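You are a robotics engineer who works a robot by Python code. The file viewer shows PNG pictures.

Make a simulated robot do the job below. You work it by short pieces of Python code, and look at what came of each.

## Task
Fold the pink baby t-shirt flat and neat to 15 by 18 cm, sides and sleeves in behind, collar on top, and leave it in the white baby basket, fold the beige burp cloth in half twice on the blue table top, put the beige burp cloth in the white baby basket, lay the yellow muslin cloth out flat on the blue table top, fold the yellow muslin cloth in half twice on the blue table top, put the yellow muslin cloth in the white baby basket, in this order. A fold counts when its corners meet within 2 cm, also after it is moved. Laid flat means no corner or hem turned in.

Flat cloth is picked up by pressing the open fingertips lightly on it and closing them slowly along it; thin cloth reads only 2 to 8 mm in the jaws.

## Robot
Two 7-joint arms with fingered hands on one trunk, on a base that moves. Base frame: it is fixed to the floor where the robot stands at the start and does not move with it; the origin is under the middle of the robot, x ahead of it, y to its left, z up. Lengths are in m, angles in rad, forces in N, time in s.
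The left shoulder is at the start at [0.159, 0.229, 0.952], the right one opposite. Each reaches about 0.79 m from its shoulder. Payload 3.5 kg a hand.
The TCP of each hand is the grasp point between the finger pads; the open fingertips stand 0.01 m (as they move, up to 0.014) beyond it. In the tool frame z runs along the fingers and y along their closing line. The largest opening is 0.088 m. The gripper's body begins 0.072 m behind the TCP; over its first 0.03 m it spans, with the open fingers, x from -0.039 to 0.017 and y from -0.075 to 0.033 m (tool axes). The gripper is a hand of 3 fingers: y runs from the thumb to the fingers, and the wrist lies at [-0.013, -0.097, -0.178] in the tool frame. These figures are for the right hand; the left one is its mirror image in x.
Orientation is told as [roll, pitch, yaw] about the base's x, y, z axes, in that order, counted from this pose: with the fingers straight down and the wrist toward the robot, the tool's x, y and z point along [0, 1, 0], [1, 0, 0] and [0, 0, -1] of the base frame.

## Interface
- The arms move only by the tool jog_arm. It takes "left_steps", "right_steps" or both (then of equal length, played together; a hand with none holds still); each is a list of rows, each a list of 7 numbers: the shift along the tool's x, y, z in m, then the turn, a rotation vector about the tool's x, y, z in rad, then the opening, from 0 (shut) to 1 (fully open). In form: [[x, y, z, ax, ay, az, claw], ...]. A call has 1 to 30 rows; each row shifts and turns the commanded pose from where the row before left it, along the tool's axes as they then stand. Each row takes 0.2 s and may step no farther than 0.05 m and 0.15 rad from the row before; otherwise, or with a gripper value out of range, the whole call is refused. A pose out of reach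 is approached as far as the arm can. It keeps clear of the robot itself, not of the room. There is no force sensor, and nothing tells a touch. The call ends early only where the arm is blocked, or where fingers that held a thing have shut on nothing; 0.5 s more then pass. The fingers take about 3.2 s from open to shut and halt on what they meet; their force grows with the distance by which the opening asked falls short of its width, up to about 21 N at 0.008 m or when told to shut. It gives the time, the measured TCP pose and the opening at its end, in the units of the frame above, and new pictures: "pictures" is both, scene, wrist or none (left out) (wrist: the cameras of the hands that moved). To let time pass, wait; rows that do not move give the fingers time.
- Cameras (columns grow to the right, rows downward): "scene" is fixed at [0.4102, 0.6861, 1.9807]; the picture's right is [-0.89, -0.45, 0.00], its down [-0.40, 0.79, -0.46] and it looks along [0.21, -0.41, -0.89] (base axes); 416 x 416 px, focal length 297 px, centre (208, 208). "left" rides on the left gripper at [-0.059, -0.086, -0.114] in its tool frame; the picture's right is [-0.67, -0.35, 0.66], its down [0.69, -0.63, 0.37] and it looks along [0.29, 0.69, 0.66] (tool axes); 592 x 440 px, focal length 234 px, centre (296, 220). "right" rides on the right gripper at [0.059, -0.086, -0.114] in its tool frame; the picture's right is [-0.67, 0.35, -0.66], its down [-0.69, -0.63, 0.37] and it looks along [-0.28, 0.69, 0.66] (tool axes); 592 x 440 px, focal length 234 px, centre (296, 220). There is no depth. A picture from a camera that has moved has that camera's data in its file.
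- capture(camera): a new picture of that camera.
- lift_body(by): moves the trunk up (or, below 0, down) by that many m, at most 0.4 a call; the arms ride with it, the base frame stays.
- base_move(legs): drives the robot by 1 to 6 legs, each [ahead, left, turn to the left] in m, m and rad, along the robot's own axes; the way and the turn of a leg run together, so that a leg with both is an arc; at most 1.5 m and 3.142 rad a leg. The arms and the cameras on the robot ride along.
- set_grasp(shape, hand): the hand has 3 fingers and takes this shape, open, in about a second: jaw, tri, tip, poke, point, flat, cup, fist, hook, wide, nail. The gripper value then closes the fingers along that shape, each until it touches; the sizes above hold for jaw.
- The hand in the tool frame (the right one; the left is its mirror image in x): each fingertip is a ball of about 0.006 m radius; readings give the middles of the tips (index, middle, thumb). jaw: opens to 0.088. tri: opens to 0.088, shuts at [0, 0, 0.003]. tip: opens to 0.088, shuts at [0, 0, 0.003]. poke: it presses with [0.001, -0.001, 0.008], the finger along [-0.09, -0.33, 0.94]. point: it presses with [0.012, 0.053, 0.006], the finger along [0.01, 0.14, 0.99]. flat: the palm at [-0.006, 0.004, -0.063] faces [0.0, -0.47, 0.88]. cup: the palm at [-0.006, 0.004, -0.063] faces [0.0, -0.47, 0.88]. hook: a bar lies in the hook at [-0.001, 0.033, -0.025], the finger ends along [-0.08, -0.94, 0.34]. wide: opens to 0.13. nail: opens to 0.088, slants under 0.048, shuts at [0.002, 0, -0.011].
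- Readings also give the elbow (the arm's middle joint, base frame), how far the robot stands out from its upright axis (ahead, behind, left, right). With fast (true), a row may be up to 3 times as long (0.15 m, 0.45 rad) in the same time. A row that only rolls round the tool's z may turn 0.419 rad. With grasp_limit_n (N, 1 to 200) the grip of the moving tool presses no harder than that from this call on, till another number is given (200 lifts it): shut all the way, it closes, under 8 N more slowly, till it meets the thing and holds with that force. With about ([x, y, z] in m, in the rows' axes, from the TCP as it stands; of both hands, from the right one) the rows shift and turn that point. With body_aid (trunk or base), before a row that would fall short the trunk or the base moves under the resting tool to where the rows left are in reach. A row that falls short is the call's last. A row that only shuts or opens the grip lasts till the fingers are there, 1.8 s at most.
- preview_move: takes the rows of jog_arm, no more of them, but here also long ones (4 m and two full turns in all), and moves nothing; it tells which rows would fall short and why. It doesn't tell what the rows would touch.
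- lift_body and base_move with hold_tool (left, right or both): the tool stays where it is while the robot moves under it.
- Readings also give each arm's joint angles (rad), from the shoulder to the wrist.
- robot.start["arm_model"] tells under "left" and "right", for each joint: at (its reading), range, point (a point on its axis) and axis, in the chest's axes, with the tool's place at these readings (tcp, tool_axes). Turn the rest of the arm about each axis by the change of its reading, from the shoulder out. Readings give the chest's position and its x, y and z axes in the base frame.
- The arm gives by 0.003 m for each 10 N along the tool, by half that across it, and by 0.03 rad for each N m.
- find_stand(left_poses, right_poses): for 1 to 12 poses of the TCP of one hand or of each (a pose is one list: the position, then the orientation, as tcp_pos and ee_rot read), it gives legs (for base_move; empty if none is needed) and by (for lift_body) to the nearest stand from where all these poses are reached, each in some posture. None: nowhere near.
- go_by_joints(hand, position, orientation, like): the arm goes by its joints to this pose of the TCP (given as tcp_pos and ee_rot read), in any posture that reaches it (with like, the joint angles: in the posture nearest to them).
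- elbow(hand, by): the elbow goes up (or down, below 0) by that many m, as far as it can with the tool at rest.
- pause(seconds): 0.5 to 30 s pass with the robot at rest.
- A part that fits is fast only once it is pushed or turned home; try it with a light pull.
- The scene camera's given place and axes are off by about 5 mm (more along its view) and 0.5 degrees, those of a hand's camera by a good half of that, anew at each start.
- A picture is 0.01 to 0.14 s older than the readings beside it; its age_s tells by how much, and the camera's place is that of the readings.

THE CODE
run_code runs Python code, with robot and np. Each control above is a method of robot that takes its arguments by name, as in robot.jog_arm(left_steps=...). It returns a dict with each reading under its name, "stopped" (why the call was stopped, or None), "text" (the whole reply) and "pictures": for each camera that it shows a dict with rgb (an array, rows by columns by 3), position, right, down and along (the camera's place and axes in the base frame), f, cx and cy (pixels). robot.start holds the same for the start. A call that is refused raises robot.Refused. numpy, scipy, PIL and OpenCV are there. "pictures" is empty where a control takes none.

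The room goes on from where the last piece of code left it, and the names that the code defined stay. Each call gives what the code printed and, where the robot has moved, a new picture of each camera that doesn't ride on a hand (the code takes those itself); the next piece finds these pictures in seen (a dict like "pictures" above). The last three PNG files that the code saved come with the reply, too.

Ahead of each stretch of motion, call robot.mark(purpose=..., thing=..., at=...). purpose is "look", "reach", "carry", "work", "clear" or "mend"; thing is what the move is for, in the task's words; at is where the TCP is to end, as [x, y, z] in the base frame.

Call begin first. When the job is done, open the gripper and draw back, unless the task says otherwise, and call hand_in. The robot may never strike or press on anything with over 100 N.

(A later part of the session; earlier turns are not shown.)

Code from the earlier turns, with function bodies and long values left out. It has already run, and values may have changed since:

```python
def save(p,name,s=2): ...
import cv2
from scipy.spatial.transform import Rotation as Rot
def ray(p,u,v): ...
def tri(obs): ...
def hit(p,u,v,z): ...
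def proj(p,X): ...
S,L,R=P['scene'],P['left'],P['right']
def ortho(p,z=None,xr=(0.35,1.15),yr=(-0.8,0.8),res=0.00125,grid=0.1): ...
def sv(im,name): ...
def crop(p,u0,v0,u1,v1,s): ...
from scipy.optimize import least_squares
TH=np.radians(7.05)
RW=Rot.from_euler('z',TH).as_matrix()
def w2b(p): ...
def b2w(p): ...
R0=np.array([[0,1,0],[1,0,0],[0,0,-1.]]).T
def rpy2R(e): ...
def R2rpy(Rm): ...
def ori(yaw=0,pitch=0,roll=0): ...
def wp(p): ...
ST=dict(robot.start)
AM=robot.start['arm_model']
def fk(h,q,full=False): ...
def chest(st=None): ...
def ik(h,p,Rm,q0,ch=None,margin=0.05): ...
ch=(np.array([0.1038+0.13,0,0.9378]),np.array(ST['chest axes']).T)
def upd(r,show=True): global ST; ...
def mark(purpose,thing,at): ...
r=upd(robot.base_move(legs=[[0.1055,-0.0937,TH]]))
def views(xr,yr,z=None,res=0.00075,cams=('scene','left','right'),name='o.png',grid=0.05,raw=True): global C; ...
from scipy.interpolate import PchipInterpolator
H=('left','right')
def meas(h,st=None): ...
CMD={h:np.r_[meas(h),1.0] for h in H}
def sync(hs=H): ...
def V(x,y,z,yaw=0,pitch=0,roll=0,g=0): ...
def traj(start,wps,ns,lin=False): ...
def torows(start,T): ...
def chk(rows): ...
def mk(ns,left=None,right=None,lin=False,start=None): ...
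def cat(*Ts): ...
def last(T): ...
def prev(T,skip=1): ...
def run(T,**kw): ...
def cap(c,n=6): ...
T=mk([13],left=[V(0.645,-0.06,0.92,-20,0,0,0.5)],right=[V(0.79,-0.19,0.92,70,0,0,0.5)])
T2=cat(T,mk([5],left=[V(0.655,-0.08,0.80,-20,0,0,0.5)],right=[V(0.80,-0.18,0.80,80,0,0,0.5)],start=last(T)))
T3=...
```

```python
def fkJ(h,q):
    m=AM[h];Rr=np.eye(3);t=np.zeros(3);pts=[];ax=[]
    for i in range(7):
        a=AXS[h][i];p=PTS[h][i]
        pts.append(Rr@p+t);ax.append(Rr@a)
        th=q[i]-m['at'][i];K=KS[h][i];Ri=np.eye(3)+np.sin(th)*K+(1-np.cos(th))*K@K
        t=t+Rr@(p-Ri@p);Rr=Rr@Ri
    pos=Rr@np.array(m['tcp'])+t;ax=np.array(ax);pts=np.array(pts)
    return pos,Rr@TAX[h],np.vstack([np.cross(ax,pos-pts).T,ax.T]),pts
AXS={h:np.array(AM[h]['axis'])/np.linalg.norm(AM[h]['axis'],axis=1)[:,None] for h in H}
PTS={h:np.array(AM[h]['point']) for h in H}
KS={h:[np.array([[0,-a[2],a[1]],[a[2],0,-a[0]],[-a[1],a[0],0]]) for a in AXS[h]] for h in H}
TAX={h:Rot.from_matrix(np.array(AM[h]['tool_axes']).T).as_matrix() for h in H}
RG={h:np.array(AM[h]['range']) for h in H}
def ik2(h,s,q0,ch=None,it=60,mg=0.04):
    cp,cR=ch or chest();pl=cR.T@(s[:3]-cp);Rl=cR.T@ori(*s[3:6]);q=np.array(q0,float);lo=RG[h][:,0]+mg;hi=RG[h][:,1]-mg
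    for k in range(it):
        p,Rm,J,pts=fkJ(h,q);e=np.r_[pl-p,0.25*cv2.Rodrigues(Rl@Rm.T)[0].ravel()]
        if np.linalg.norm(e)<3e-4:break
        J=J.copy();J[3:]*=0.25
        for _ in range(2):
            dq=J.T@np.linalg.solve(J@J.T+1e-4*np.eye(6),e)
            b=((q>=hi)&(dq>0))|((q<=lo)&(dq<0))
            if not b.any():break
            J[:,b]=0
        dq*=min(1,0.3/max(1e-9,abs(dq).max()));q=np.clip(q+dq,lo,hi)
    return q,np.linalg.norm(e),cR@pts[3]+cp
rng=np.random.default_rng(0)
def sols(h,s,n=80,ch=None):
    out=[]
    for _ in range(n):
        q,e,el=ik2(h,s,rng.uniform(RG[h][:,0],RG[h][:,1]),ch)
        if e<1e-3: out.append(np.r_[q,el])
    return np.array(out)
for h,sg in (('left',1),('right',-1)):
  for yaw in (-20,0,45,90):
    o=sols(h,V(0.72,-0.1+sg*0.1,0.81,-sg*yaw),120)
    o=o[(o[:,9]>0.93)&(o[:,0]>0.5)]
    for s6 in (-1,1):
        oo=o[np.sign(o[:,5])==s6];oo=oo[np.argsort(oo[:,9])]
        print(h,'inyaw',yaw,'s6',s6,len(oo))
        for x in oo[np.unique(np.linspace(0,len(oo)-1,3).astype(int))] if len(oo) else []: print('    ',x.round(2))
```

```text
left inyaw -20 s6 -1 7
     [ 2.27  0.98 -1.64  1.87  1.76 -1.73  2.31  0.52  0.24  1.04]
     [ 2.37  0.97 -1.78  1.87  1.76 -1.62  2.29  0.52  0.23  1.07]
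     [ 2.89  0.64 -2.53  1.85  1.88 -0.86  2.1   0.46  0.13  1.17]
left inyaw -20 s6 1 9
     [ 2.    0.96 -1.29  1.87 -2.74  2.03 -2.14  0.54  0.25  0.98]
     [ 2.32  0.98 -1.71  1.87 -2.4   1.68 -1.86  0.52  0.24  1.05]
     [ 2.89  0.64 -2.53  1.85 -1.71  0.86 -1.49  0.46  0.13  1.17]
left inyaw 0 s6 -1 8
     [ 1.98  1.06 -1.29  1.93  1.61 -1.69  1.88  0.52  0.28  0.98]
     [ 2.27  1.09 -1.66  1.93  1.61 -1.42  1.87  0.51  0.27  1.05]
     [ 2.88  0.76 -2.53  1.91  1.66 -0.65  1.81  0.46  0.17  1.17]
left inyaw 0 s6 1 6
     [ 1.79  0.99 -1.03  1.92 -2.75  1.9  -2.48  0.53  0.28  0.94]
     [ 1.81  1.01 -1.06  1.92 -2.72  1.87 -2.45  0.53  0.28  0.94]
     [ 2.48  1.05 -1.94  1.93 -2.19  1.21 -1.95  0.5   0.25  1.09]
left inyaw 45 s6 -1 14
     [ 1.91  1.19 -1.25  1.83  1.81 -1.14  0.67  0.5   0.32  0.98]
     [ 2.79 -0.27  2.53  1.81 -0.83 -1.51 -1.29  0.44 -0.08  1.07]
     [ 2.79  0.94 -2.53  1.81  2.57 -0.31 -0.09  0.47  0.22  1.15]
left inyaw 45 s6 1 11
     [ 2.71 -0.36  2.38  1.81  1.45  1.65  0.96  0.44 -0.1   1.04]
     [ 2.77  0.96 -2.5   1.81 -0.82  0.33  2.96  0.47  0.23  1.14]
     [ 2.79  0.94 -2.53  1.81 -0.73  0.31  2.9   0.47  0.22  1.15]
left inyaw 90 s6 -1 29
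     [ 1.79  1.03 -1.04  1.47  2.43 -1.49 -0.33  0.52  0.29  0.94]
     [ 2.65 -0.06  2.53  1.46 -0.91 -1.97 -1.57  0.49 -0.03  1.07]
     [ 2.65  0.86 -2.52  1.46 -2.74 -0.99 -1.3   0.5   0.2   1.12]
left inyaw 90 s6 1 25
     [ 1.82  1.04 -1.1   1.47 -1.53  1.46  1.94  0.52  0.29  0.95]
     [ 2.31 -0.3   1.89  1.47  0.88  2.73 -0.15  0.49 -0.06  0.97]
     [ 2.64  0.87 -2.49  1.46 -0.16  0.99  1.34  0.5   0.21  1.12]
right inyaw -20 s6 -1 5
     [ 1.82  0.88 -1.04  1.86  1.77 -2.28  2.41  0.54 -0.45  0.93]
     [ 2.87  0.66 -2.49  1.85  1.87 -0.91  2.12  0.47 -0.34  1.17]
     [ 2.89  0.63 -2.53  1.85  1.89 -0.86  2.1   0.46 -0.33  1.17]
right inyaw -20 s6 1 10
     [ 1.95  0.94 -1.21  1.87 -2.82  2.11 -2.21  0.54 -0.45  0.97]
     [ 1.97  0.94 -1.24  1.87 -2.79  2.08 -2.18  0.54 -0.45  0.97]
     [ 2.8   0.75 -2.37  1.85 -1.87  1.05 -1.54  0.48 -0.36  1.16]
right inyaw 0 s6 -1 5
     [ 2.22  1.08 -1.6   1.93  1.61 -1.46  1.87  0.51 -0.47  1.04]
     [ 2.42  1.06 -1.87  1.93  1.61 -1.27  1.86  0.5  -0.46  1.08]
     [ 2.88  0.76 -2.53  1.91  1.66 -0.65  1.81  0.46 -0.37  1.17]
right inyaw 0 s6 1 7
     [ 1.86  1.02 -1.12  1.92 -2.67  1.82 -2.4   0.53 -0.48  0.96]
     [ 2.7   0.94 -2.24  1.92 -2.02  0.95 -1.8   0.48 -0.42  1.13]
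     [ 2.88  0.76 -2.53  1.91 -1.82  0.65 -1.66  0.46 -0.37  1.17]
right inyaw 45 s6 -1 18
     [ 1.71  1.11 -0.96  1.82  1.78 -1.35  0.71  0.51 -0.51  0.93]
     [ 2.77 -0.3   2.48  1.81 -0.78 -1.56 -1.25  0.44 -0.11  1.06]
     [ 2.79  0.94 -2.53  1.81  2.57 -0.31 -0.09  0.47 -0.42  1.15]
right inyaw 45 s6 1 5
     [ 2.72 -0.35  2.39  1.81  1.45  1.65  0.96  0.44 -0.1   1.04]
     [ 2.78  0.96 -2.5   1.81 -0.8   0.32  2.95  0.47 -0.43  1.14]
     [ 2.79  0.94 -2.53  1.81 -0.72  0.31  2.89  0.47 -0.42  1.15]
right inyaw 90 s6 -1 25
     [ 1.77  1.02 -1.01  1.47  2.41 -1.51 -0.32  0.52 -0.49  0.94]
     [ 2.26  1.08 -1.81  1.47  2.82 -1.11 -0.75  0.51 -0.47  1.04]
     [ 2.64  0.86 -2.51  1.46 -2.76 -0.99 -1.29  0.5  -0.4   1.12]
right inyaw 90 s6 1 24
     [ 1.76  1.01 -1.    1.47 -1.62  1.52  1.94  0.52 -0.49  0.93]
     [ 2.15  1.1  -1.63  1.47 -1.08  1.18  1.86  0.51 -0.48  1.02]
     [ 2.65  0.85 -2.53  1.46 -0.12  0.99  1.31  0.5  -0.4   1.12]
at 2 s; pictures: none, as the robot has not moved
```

```python
s=V(0.765,-0.20,0.96,70,0,0,1)
q,e,el=ik2('right',s,[2.2,1.2,-1.35,1.6,2.3,-1.4,0.1]);print(q,e,el)
q0=np.array(ST['right_joint angles']);cp,cR=chest()
for a in np.linspace(0,1,9):
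    p,Rm,_,pts=fkJ('right',q0+(q-q0)*a);print((cR@p+cp).round(2),(cR@pts[5]+cp).round(2))
def gbj(h,s,like):
    r=robot.go_by_joints(hand=h,position=[float(x) for x in w2b(s[:3])],orientation=[float(x) for x in R2rpy(RW@ori(*s[3:6]))],like=[float(x) for x in like])
    upd(r);CMD[h][:6]=s[:6];print('err',meas(h)-s[:6]);return r
mark('reach','pink baby t-shirt',s[:3])
gbj('right',s,q)
T=mk([8],left=[V(0.635,-0.03,0.94,-20,0,0,0.6)])
mark('reach','pink baby t-shirt',T['left'][-1,:3])
run(T)
views((0.55,0.95),(-0.3,0.1),z=0.81,res=0.00065)
```

```text
[ 2.2391  1.0082 -1.2954  1.1776  2.5774 -1.5499 -0.0488] 1.435083527548138e-05 [ 0.5203 -0.4512  1.0466]
[ 0.5  -0.26  1.12] [ 0.4  -0.27  1.3 ]
[ 0.49 -0.18  1.12] [ 0.45 -0.27  1.3 ]
[ 0.47 -0.11  1.17] [ 0.5  -0.27  1.3 ]
[ 0.49 -0.07  1.28] [ 0.54 -0.27  1.28]
[ 0.6  -0.09  1.36] [ 0.59 -0.27  1.27]
[ 0.75 -0.14  1.34] [ 0.63 -0.27  1.24]
[ 0.85 -0.19  1.21] [ 0.67 -0.28  1.21]
[ 0.85 -0.2   1.05] [ 0.71 -0.29  1.18]
[ 0.77 -0.2   0.96] [ 0.74 -0.3   1.14]
t=7.5 stopped: None
  left [0.5616 0.078  1.0957] [-0.1  0.1  0.1] w 0.0878 q [2.728, 1.4, -1.192, 1.92, 2.71, -2.349, 2.033]
  right [ 0.7653 -0.1998  0.9601] [ 0.   0.2 70.1] w 0.0878 q [2.225, 1.014, -1.243, 1.199, 2.555, -1.581, -0.01]
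err [0.0003 0.0002 0.0001 0.1274 0.2292 0.    ]
t=10.2 stopped: None
  left [ 0.6344 -0.0306  0.9412] [ -0.2   0.  -19.8] w 0.0542 q [2.166, 1.131, -1.012, 2.061, 2.059, -1.874, 1.71]
  right [ 0.7648 -0.2003  0.9603] [ 0.   0.2 70.1] w 0.0878 q [2.227, 1.018, -1.243, 1.204, 2.555, -1.581, -0.007]
   err left [-0.6 -0.6  1.2  0.2  0.  -0.2]
at 10 s; pictures: scene, o.png, raw.png
```

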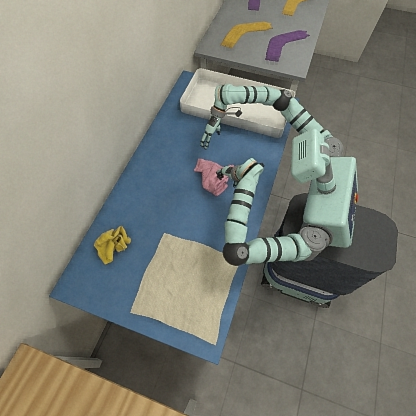

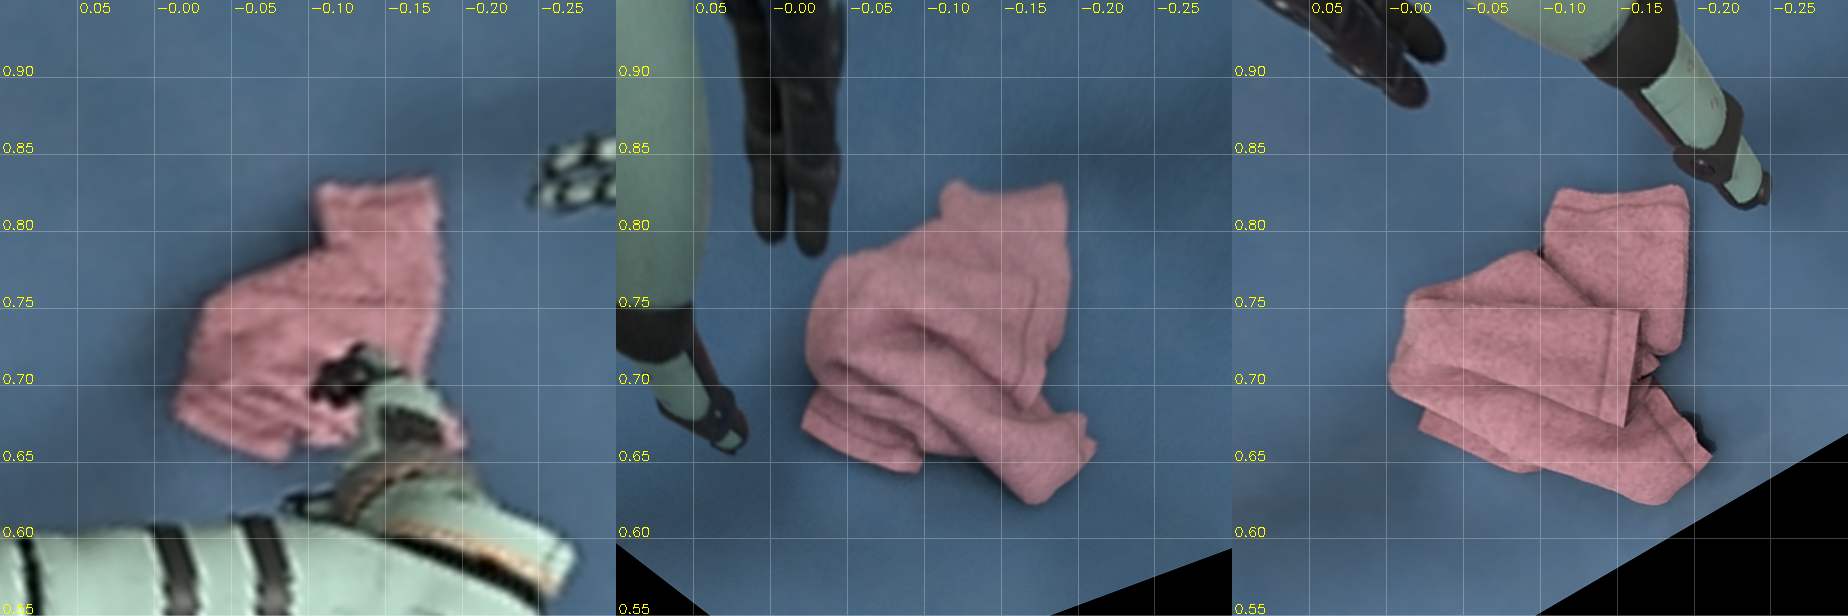

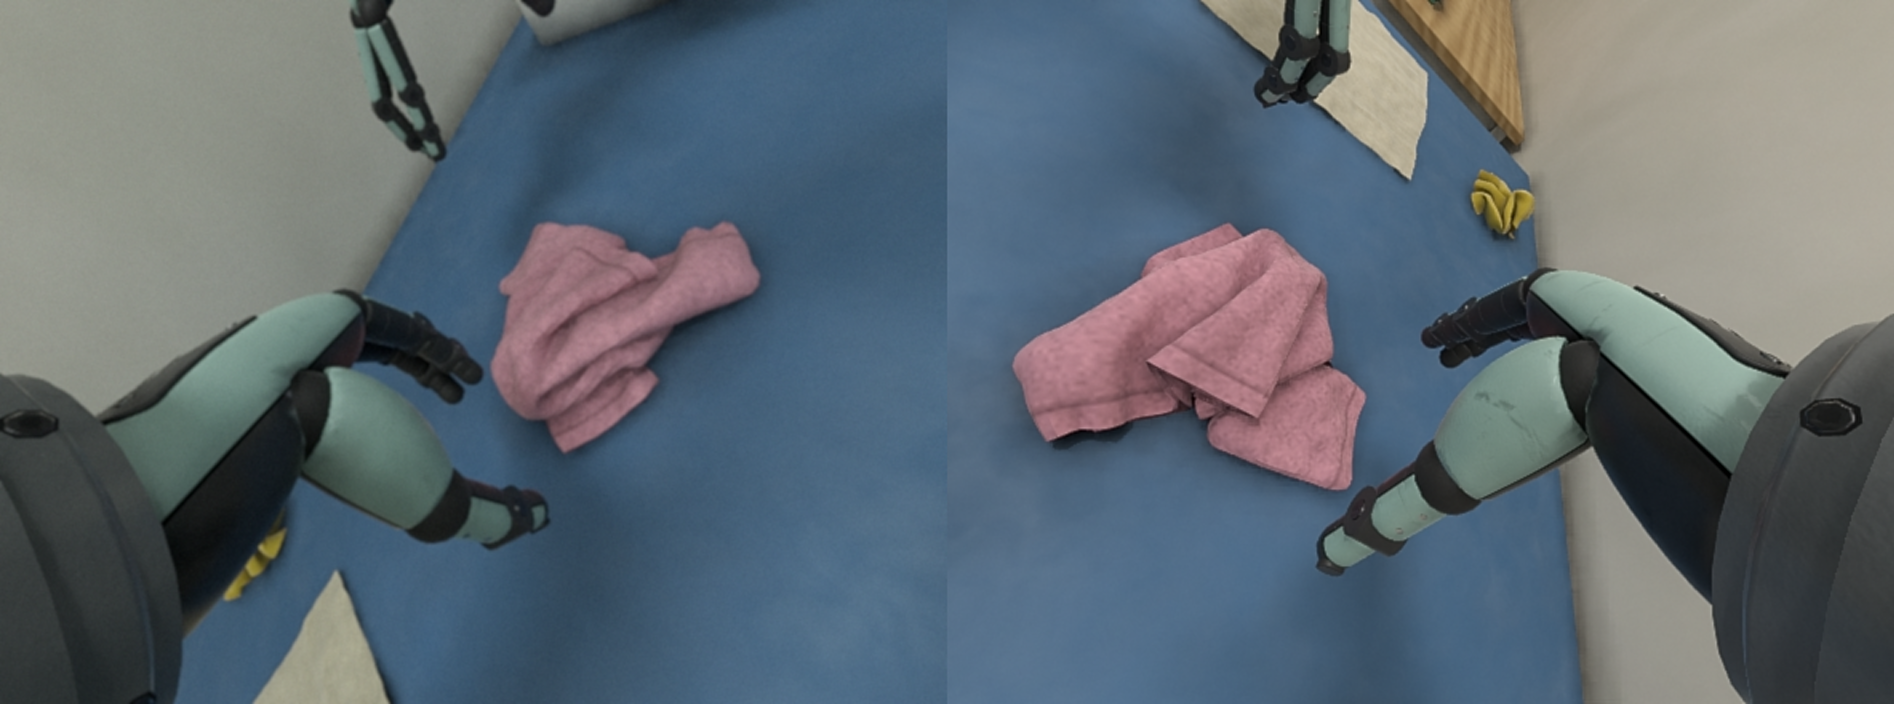

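```python
Cl,Cr=cap('left',16),cap('right',16)
def enh(im,amt=1.5,sig=6):
    f=im.astype(np.float32);b=cv2.GaussianBlur(f,(0,0),sig);return np.clip(f+amt*(f-b),0,255).astype(np.uint8)
sv(enh(crop(Cr,30,125,280,320,6),1.0,10),'a.png');sv(enh(crop(Cl,290,125,490,295,7),2,10),'b.png')
```

```text
at 10 s; pictures: a.png, b.png
```

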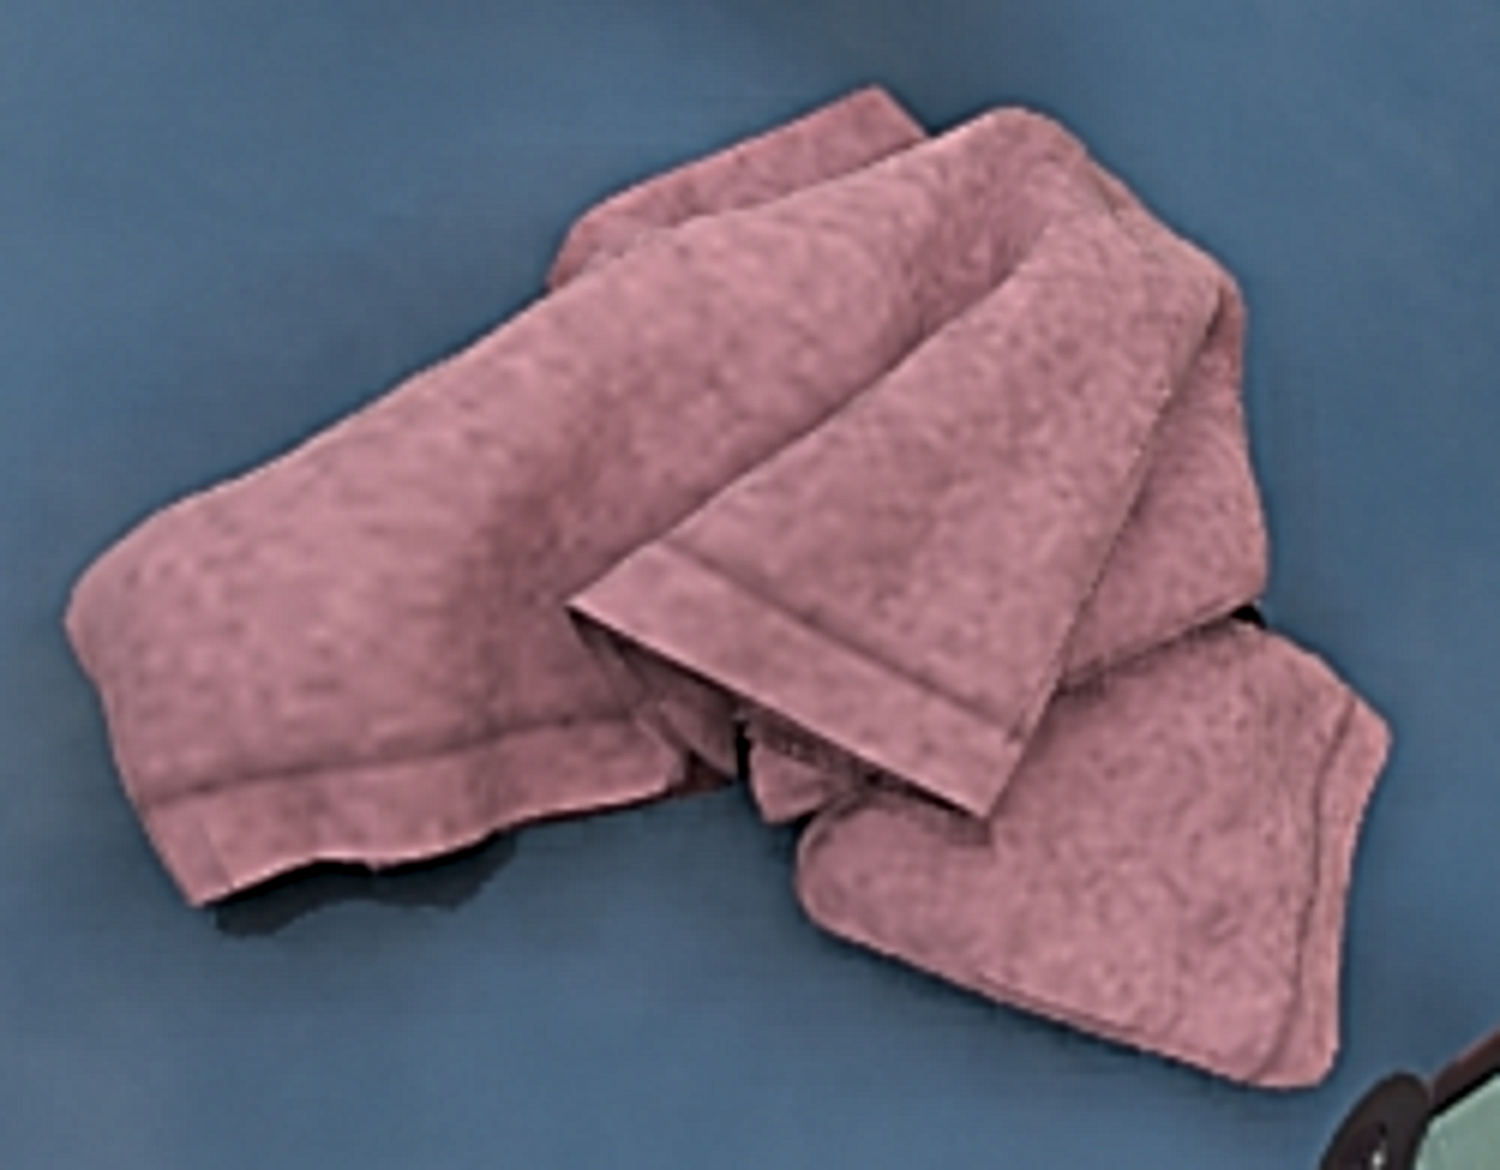

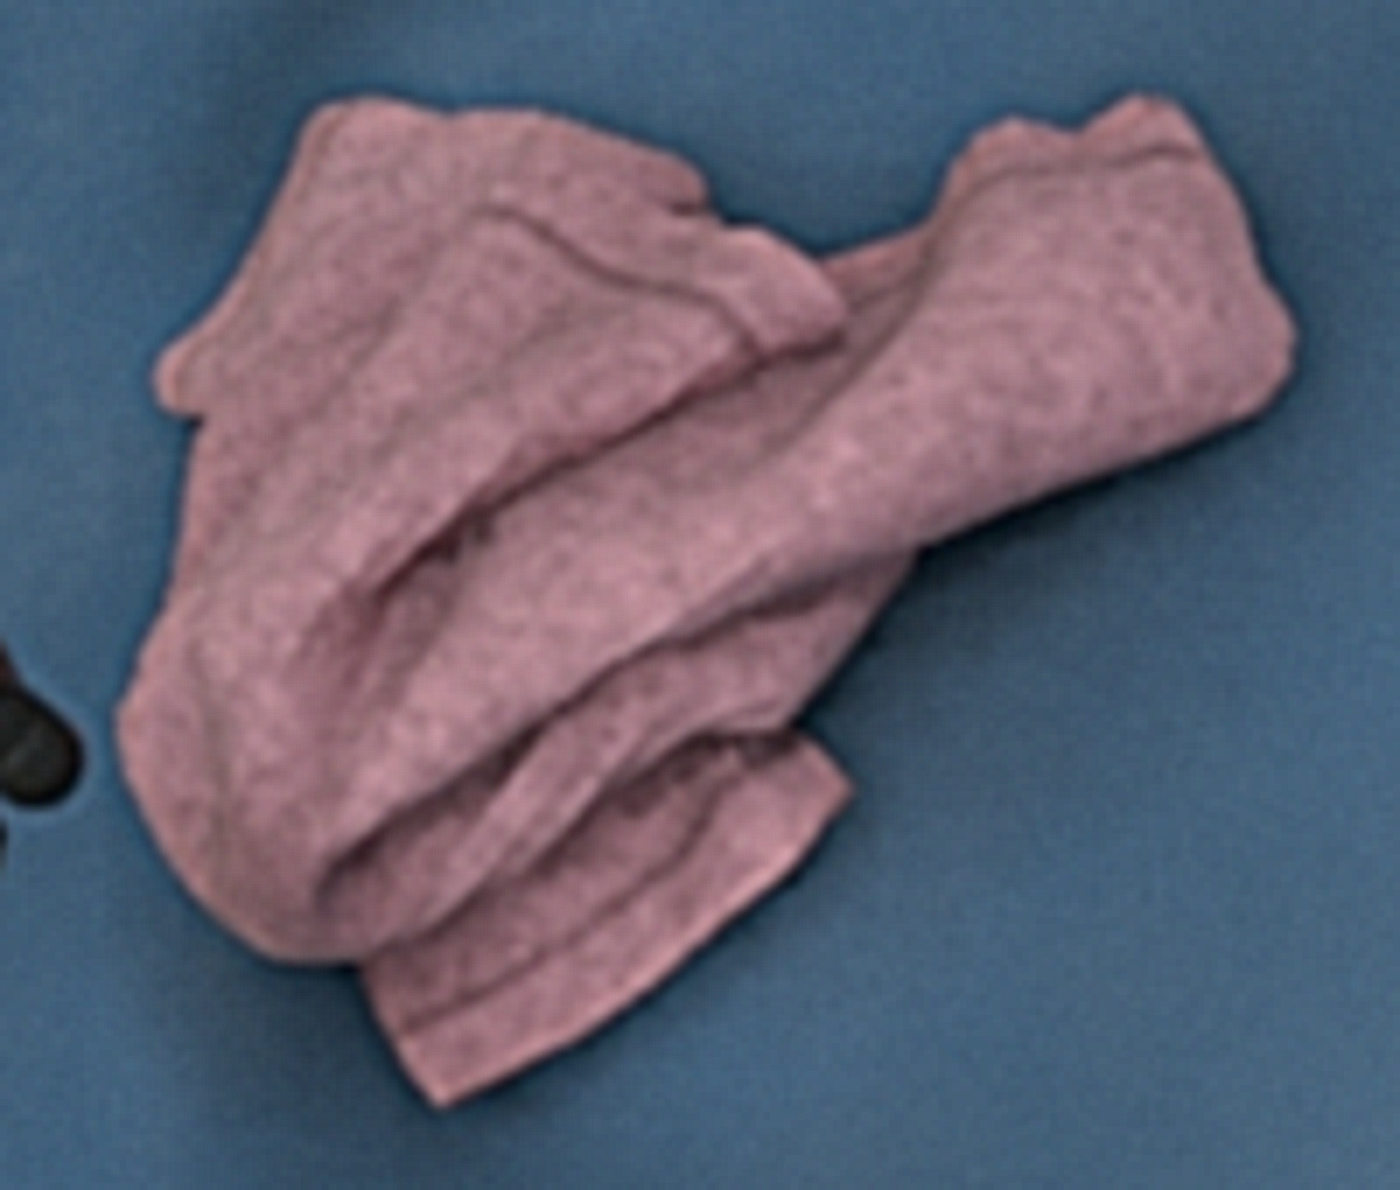

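```python
S0,L0,R0p=wp(S),wp(L),wp(R)
def a_(u,v): return (Cr,30+u/6,125+v/6)
def b_(u,v): return (Cl,290+u/7,125+v/7)
print('C corner',tri([a_(878,86),b_(440,1107)]),tri([a_(878,86),b_(440,1107),(R0p,333/2,267/2),(L0,797/2,357/2)]))
print('B corner',tri([a_(1392,735),b_(155,385)]))
print('B corner2',tri([a_(1320,1085),b_(340,100)]))
print('D corner',tri([a_(195,905),b_(1155,97)]))
print('A',tri([a_(568,603),b_(848,310)]))
def zoomat(p,X,r=14,s=12):
    u,v=proj(p,X);u0,v0=int(u)-r,int(v)-r
    im=np.pad(p['rgb'],((40,40),(40,40),(0,0)))[v0+40:v0+40+2*r,u0+40:u0+40+2*r]
    im=cv2.resize(im,None,fx=s,fy=s,interpolation=cv2.INTER_CUBIC)
    cv2.drawMarker(im,(int((u-u0)*s),int((v-v0)*s)),(255,0,0),0,10);print(u0,v0);return im
X=b2w([0.7971,0.3302,0.7995])
sv(np.hstack([zoomat(p,X) for p in (C['scene'],L0,R0p,Cl,Cr)]),'a.png')
```

```text
C corner (array([ 0.6717, -0.0205,  0.8102]), [0.0003, 0.0003]) (array([ 0.6719, -0.0214,  0.8132]), [0.0016, 0.0015, 0.0019, 0.0006])
B corner (array([ 0.8273, -0.114 ,  0.8115]), [0.0002, 0.0002])
B corner2 (array([ 0.8294, -0.1931,  0.8069]), [0.0004, 0.0004])
D corner (array([ 0.656 , -0.2113,  0.8132]), [0.0023, 0.0023])
A (array([ 0.6736, -0.1606,  0.8276]), [0.0009, 0.0009])
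151 219
274 216
89 1
197 341
274 101
at 10 s; pictures: a.png
```

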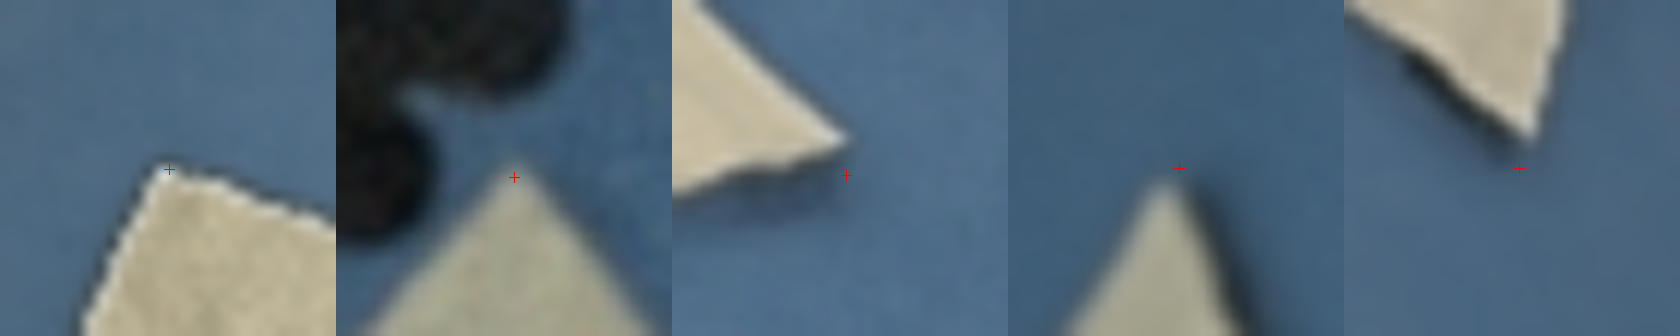

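```python
def tips(h,st=None):
    st=st or ST
    Rm=RW.T@rpy2R(st[h+'_ee_rot']);return np.array(st[h+'_fingertips'])@Rm.T+b2w(st[h+'_tcp_pos'])
print(ST['left_fingertips'])
T=mk([5,4],left=[V(0.643,-0.07,0.865,-20,0,0,0.4),V(0.645,-0.078,0.825,-20,0,0,0.4)],right=[V(0.797,-0.189,0.87,82,0,0,0.55),V(0.80,-0.188,0.825,85,0,0,0.5)])
prev(T)
mark('reach','pink baby t-shirt',[0.80,-0.188,0.81])
run(T)
for h in H: print(h,ST[h+'_fingertips'],tips(h))
views((0.55,0.95),(-0.3,0.1),z=0.81,res=0.00065)
```

```text
[[-0.0032, 0.0321, 0.004], [0.0089, 0.0316, 0.0023], [0.0003, -0.0331, 0.0029]]
left n 9 max step (np.float64(0.022), np.float64(0.0))
right n 9 max step (np.float64(0.025), np.float64(0.057))
every row is in reach
left fingertips at the last pose, as now bent (base frame): [[0.68, -0.01, 0.823], [0.682, 0.003, 0.823], [0.617, 0.009, 0.823]]
right fingertips at the last pose, as now bent (base frame): [[0.81, -0.04, 0.823], [0.824, -0.038, 0.822], [0.819, -0.138, 0.824]]
t=12.5 stopped: None
  left [ 0.6451 -0.0783  0.8263] [ -0.2   0.  -19.8] w 0.0357 q [1.953, 0.941, -1.122, 2.11, 1.686, -1.785, 1.831]
  right [ 0.8001 -0.1876  0.8247] [ 0.  0. 85.] w 0.0422 q [1.953, 0.833, -1.15, 1.012, 2.503, -1.56, -0.436]
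   err left [ 0.1 -0.3  1.3  0.2  0.  -0.2]
   err right [ 0.1  0.4 -0.3 -0.   0.   0. ]
left [[-0.0054, 0.0226, 0.0035], [0.0087, 0.0237, 0.0024], [-0.0006, -0.0236, 0.0025]] [[ 0.6645 -0.091   0.8228]
 [ 0.6703 -0.0781  0.8239]
 [ 0.6227 -0.0709  0.8238]]
right [[0.0053, 0.0268, 0.0033], [-0.0085, 0.0261, 0.0034], [-0.0001, -0.0282, 0.0019]] [[ 0.7972 -0.1605  0.8214]
 [ 0.8109 -0.1624  0.8213]
 [ 0.7977 -0.2157  0.8228]]
at 13 s; pictures: scene, o.png, raw.png
```

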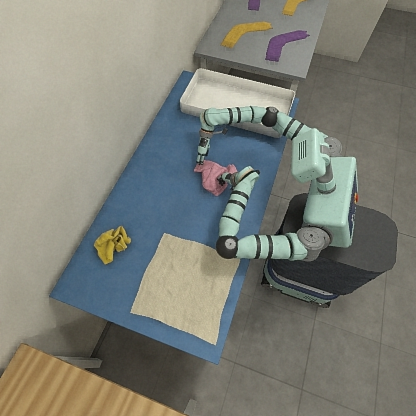

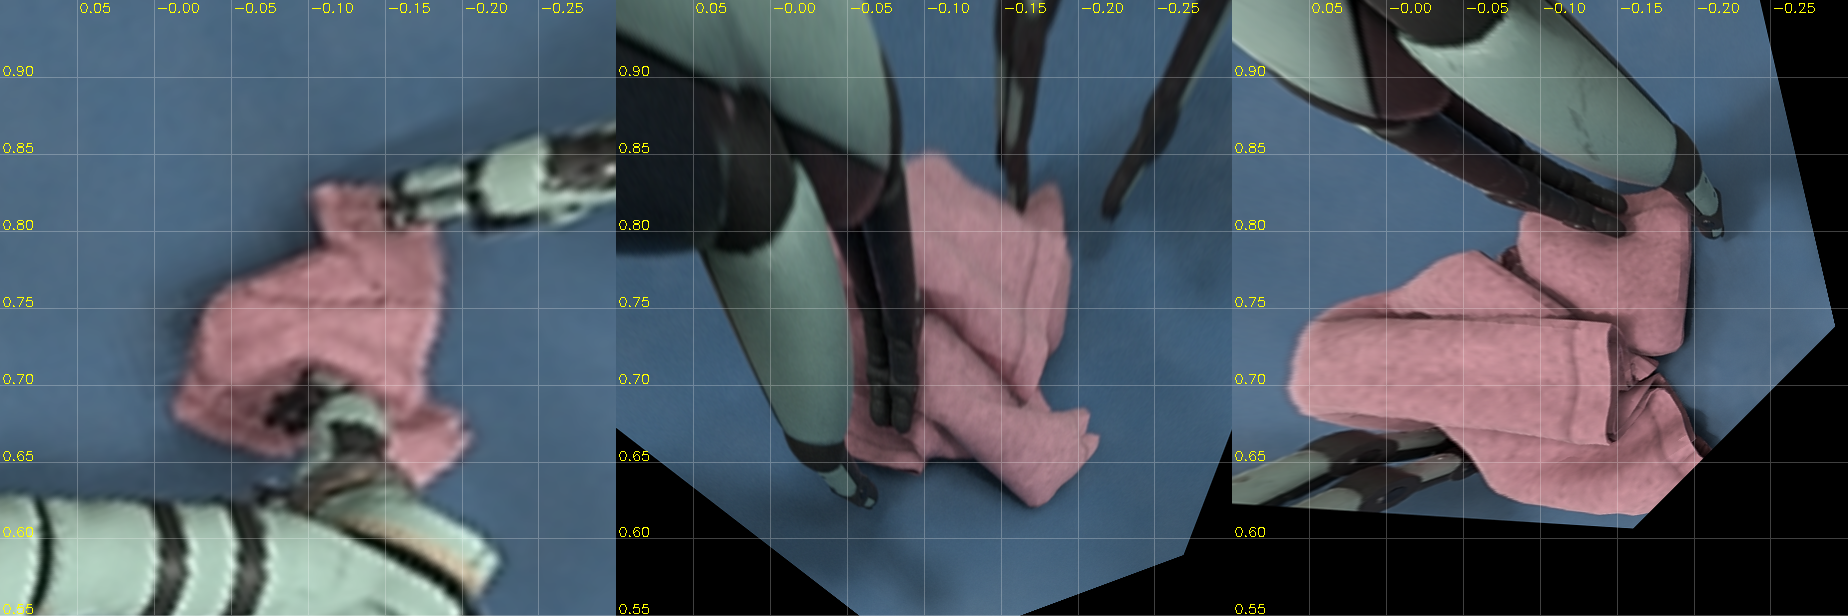

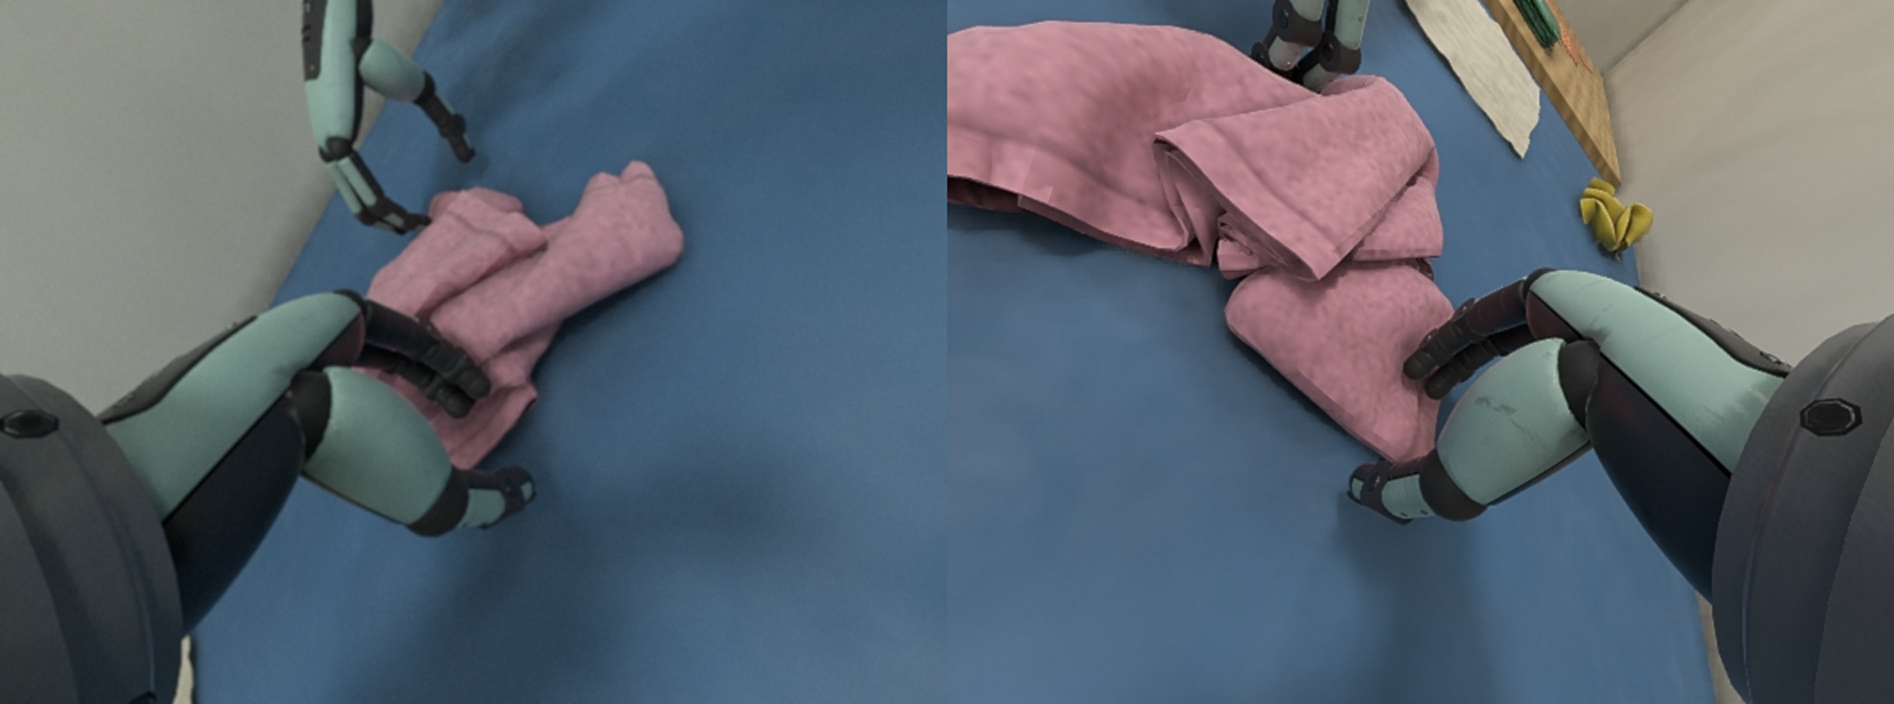

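```python
def dz(hs,d,n=1):
    return run(mk([n],**{h:[CMD[h]+V(0,0,d)] for h in hs}))
def ft():
    for h in H: print('  ',h,np.array(ST[h+'_fingertips']).ravel(),'tipz',tips(h)[:,2])
dz(H,-0.012,3);ft()
dz(H,-0.004);ft()
```

```text
t=13.7 stopped: None
  left [ 0.6445 -0.0785  0.8142] [ -0.2   0.  -19.8] w 0.0357 q [1.927, 0.934, -1.133, 2.121, 1.646, -1.775, 1.836]
  right [ 0.7999 -0.1881  0.8138] [ 0.  0. 85.] w 0.0443 q [1.929, 0.833, -1.147, 1.023, 2.485, -1.539, -0.45]
   err left [-0.5 -0.5  1.2  0.2  0.  -0.2]
   err right [-0.1 -0.1  0.8 -0.   0.   0. ]
   left [-0.0054  0.0226  0.0035  0.0087  0.0237  0.0024 -0.0006 -0.0236  0.0025] tipz [0.8107 0.8118 0.8117]
   right [ 0.0045  0.0276  0.003  -0.0095  0.0284  0.0027  0.0004 -0.0285  0.0022] tipz [0.8108 0.8111 0.8116]
t=14.7 stopped: None
  left [ 0.6438 -0.0777  0.8119] [ -0.2  -0.2 -19.7] w 0.0349 q [1.916, 0.935, -1.134, 2.124, 1.632, -1.77, 1.836]
  right [ 0.7994 -0.1878  0.8124] [-0.  -0.4 84.7] w 0.0443 q [1.936, 0.836, -1.175, 1.021, 2.503, -1.515, -0.469]
   err left [-1.2  0.3  2.9  0.3 -0.2 -0.2]
   err right [-0.6  0.2  3.4 -0.3 -0.4 -0. ]
   left [-0.0052  0.0243  0.0035  0.0098  0.0241  0.0042 -0.0006 -0.0236  0.0025] tipz [0.8085 0.8077 0.8093]
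   right [ 0.0045  0.0276  0.003  -0.0095  0.0284  0.0027  0.0004 -0.0285  0.0022] tipz [0.8096 0.8099 0.81  ]
at 15 s; pictures: scene
```

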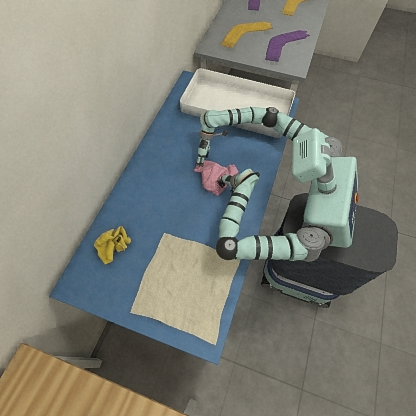

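```python
ZT=0.803;ZC=0.811
def setg(h,g,z=None,d=None):
    s=CMD[h].copy();s[6]=g
    if z is not None:s[2]=z
    if d is not None:s[:3]+=d
    return s
T=mk([2,7,2],**{h:[setg(h,CMD[h][6]*0.8,ZC),setg(h,0,ZC),setg(h,0,ZC)] for h in H},lin=True)
run(T);ft()
views((0.55,0.95),(-0.3,0.1),z=0.81,res=0.00065)
```

```text
t=20.0 stopped: None
  left [ 0.6444 -0.0781  0.8124] [ -0.2   0.  -19.8] w 0.0 q [1.922, 0.934, -1.134, 2.122, 1.641, -1.773, 1.836]
  right [ 0.7999 -0.1883  0.8116] [ 0.   0.  84.9] w 0.0046 q [1.937, 0.836, -1.176, 1.023, 2.501, -1.52, -0.466]
   err left [-0.6 -0.1  1.4  0.2  0.  -0.2]
   err right [-0.1 -0.3  0.6 -0.1  0.   0. ]
   left [-0.0038  0.0005  0.0034  0.0101 -0.0008  0.0033  0.0023 -0.0013  0.0029] tipz [0.809  0.8091 0.8095]
   right [ 0.0025  0.0058  0.0024 -0.0103  0.0077  0.0019 -0.0038 -0.0013 -0.001 ] tipz [0.8092 0.8097 0.8126]
at 20 s; pictures: scene, o.png, raw.png
```

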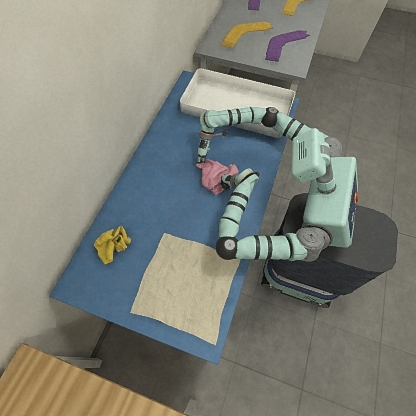

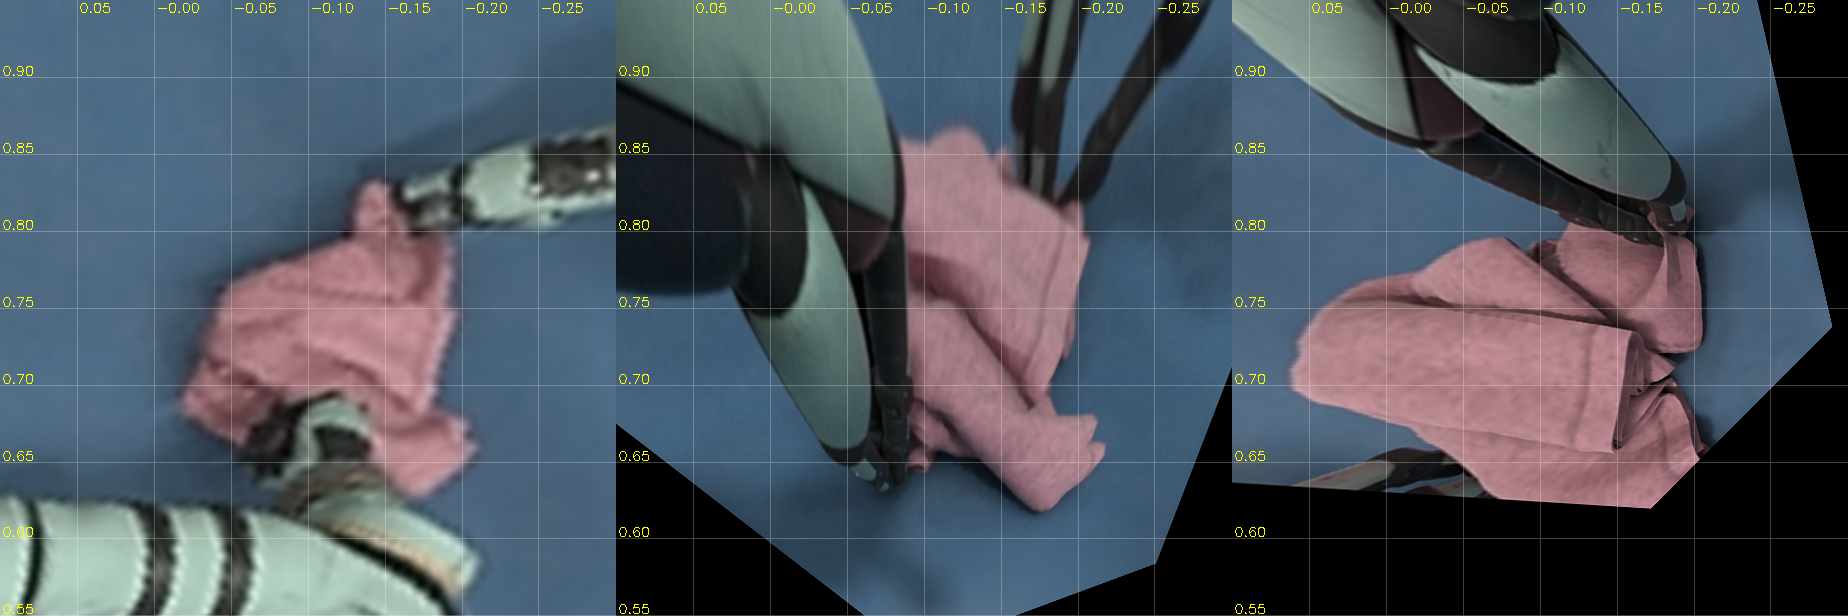

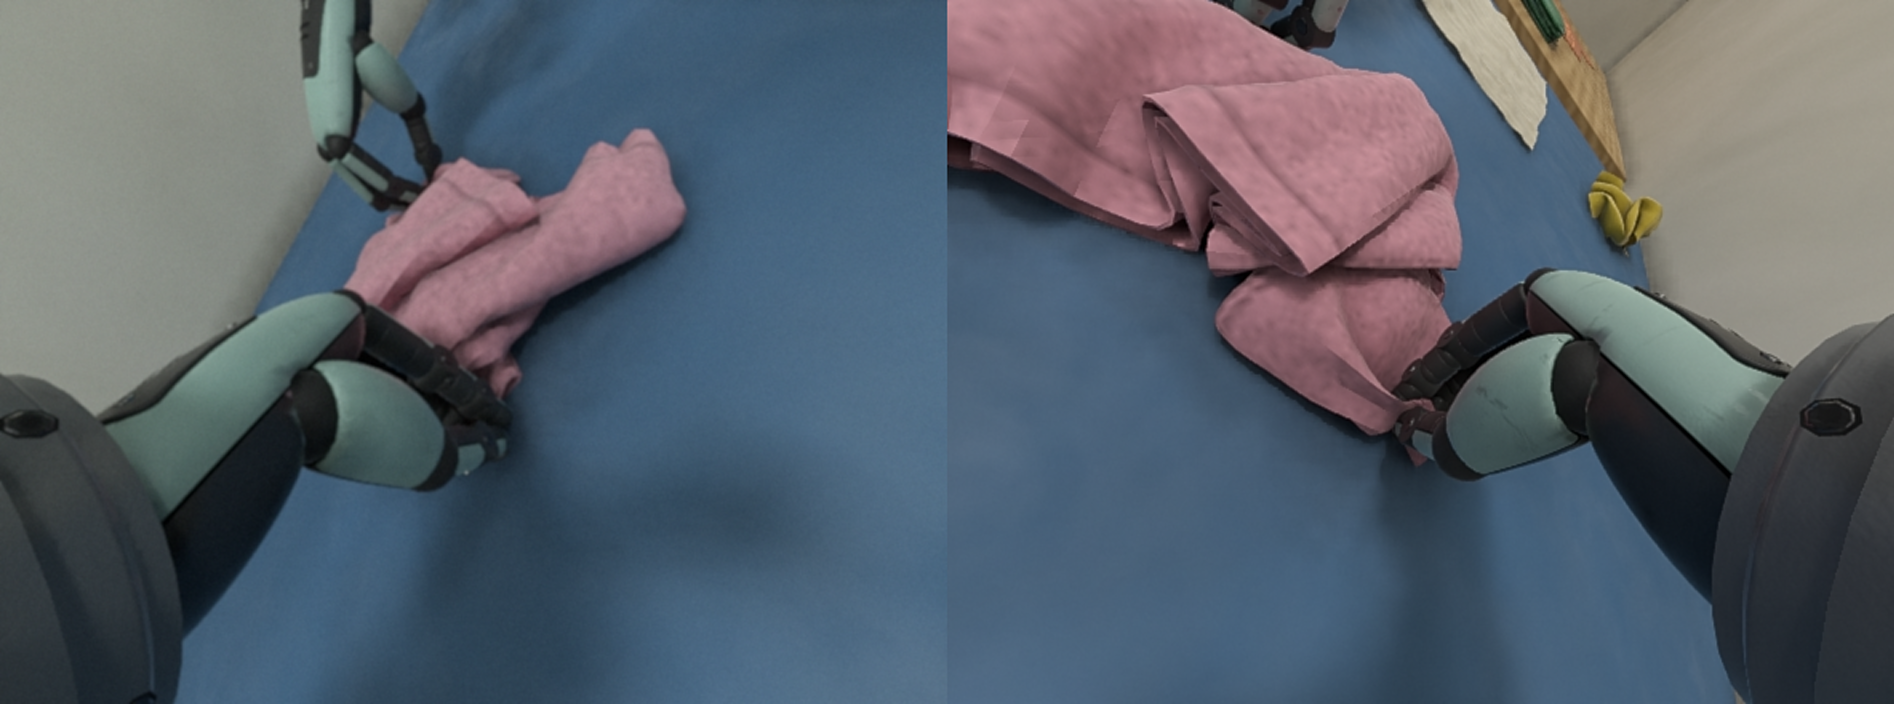

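```python
sv(enh(crop(cap('left',16),240,180,370,320,9),1.0,10),'a.png');sv(enh(crop(cap('right',10),220,190,370,320,9),.5,10),'b.png')
```

```text
at 20 s; pictures: a.png, b.png
```

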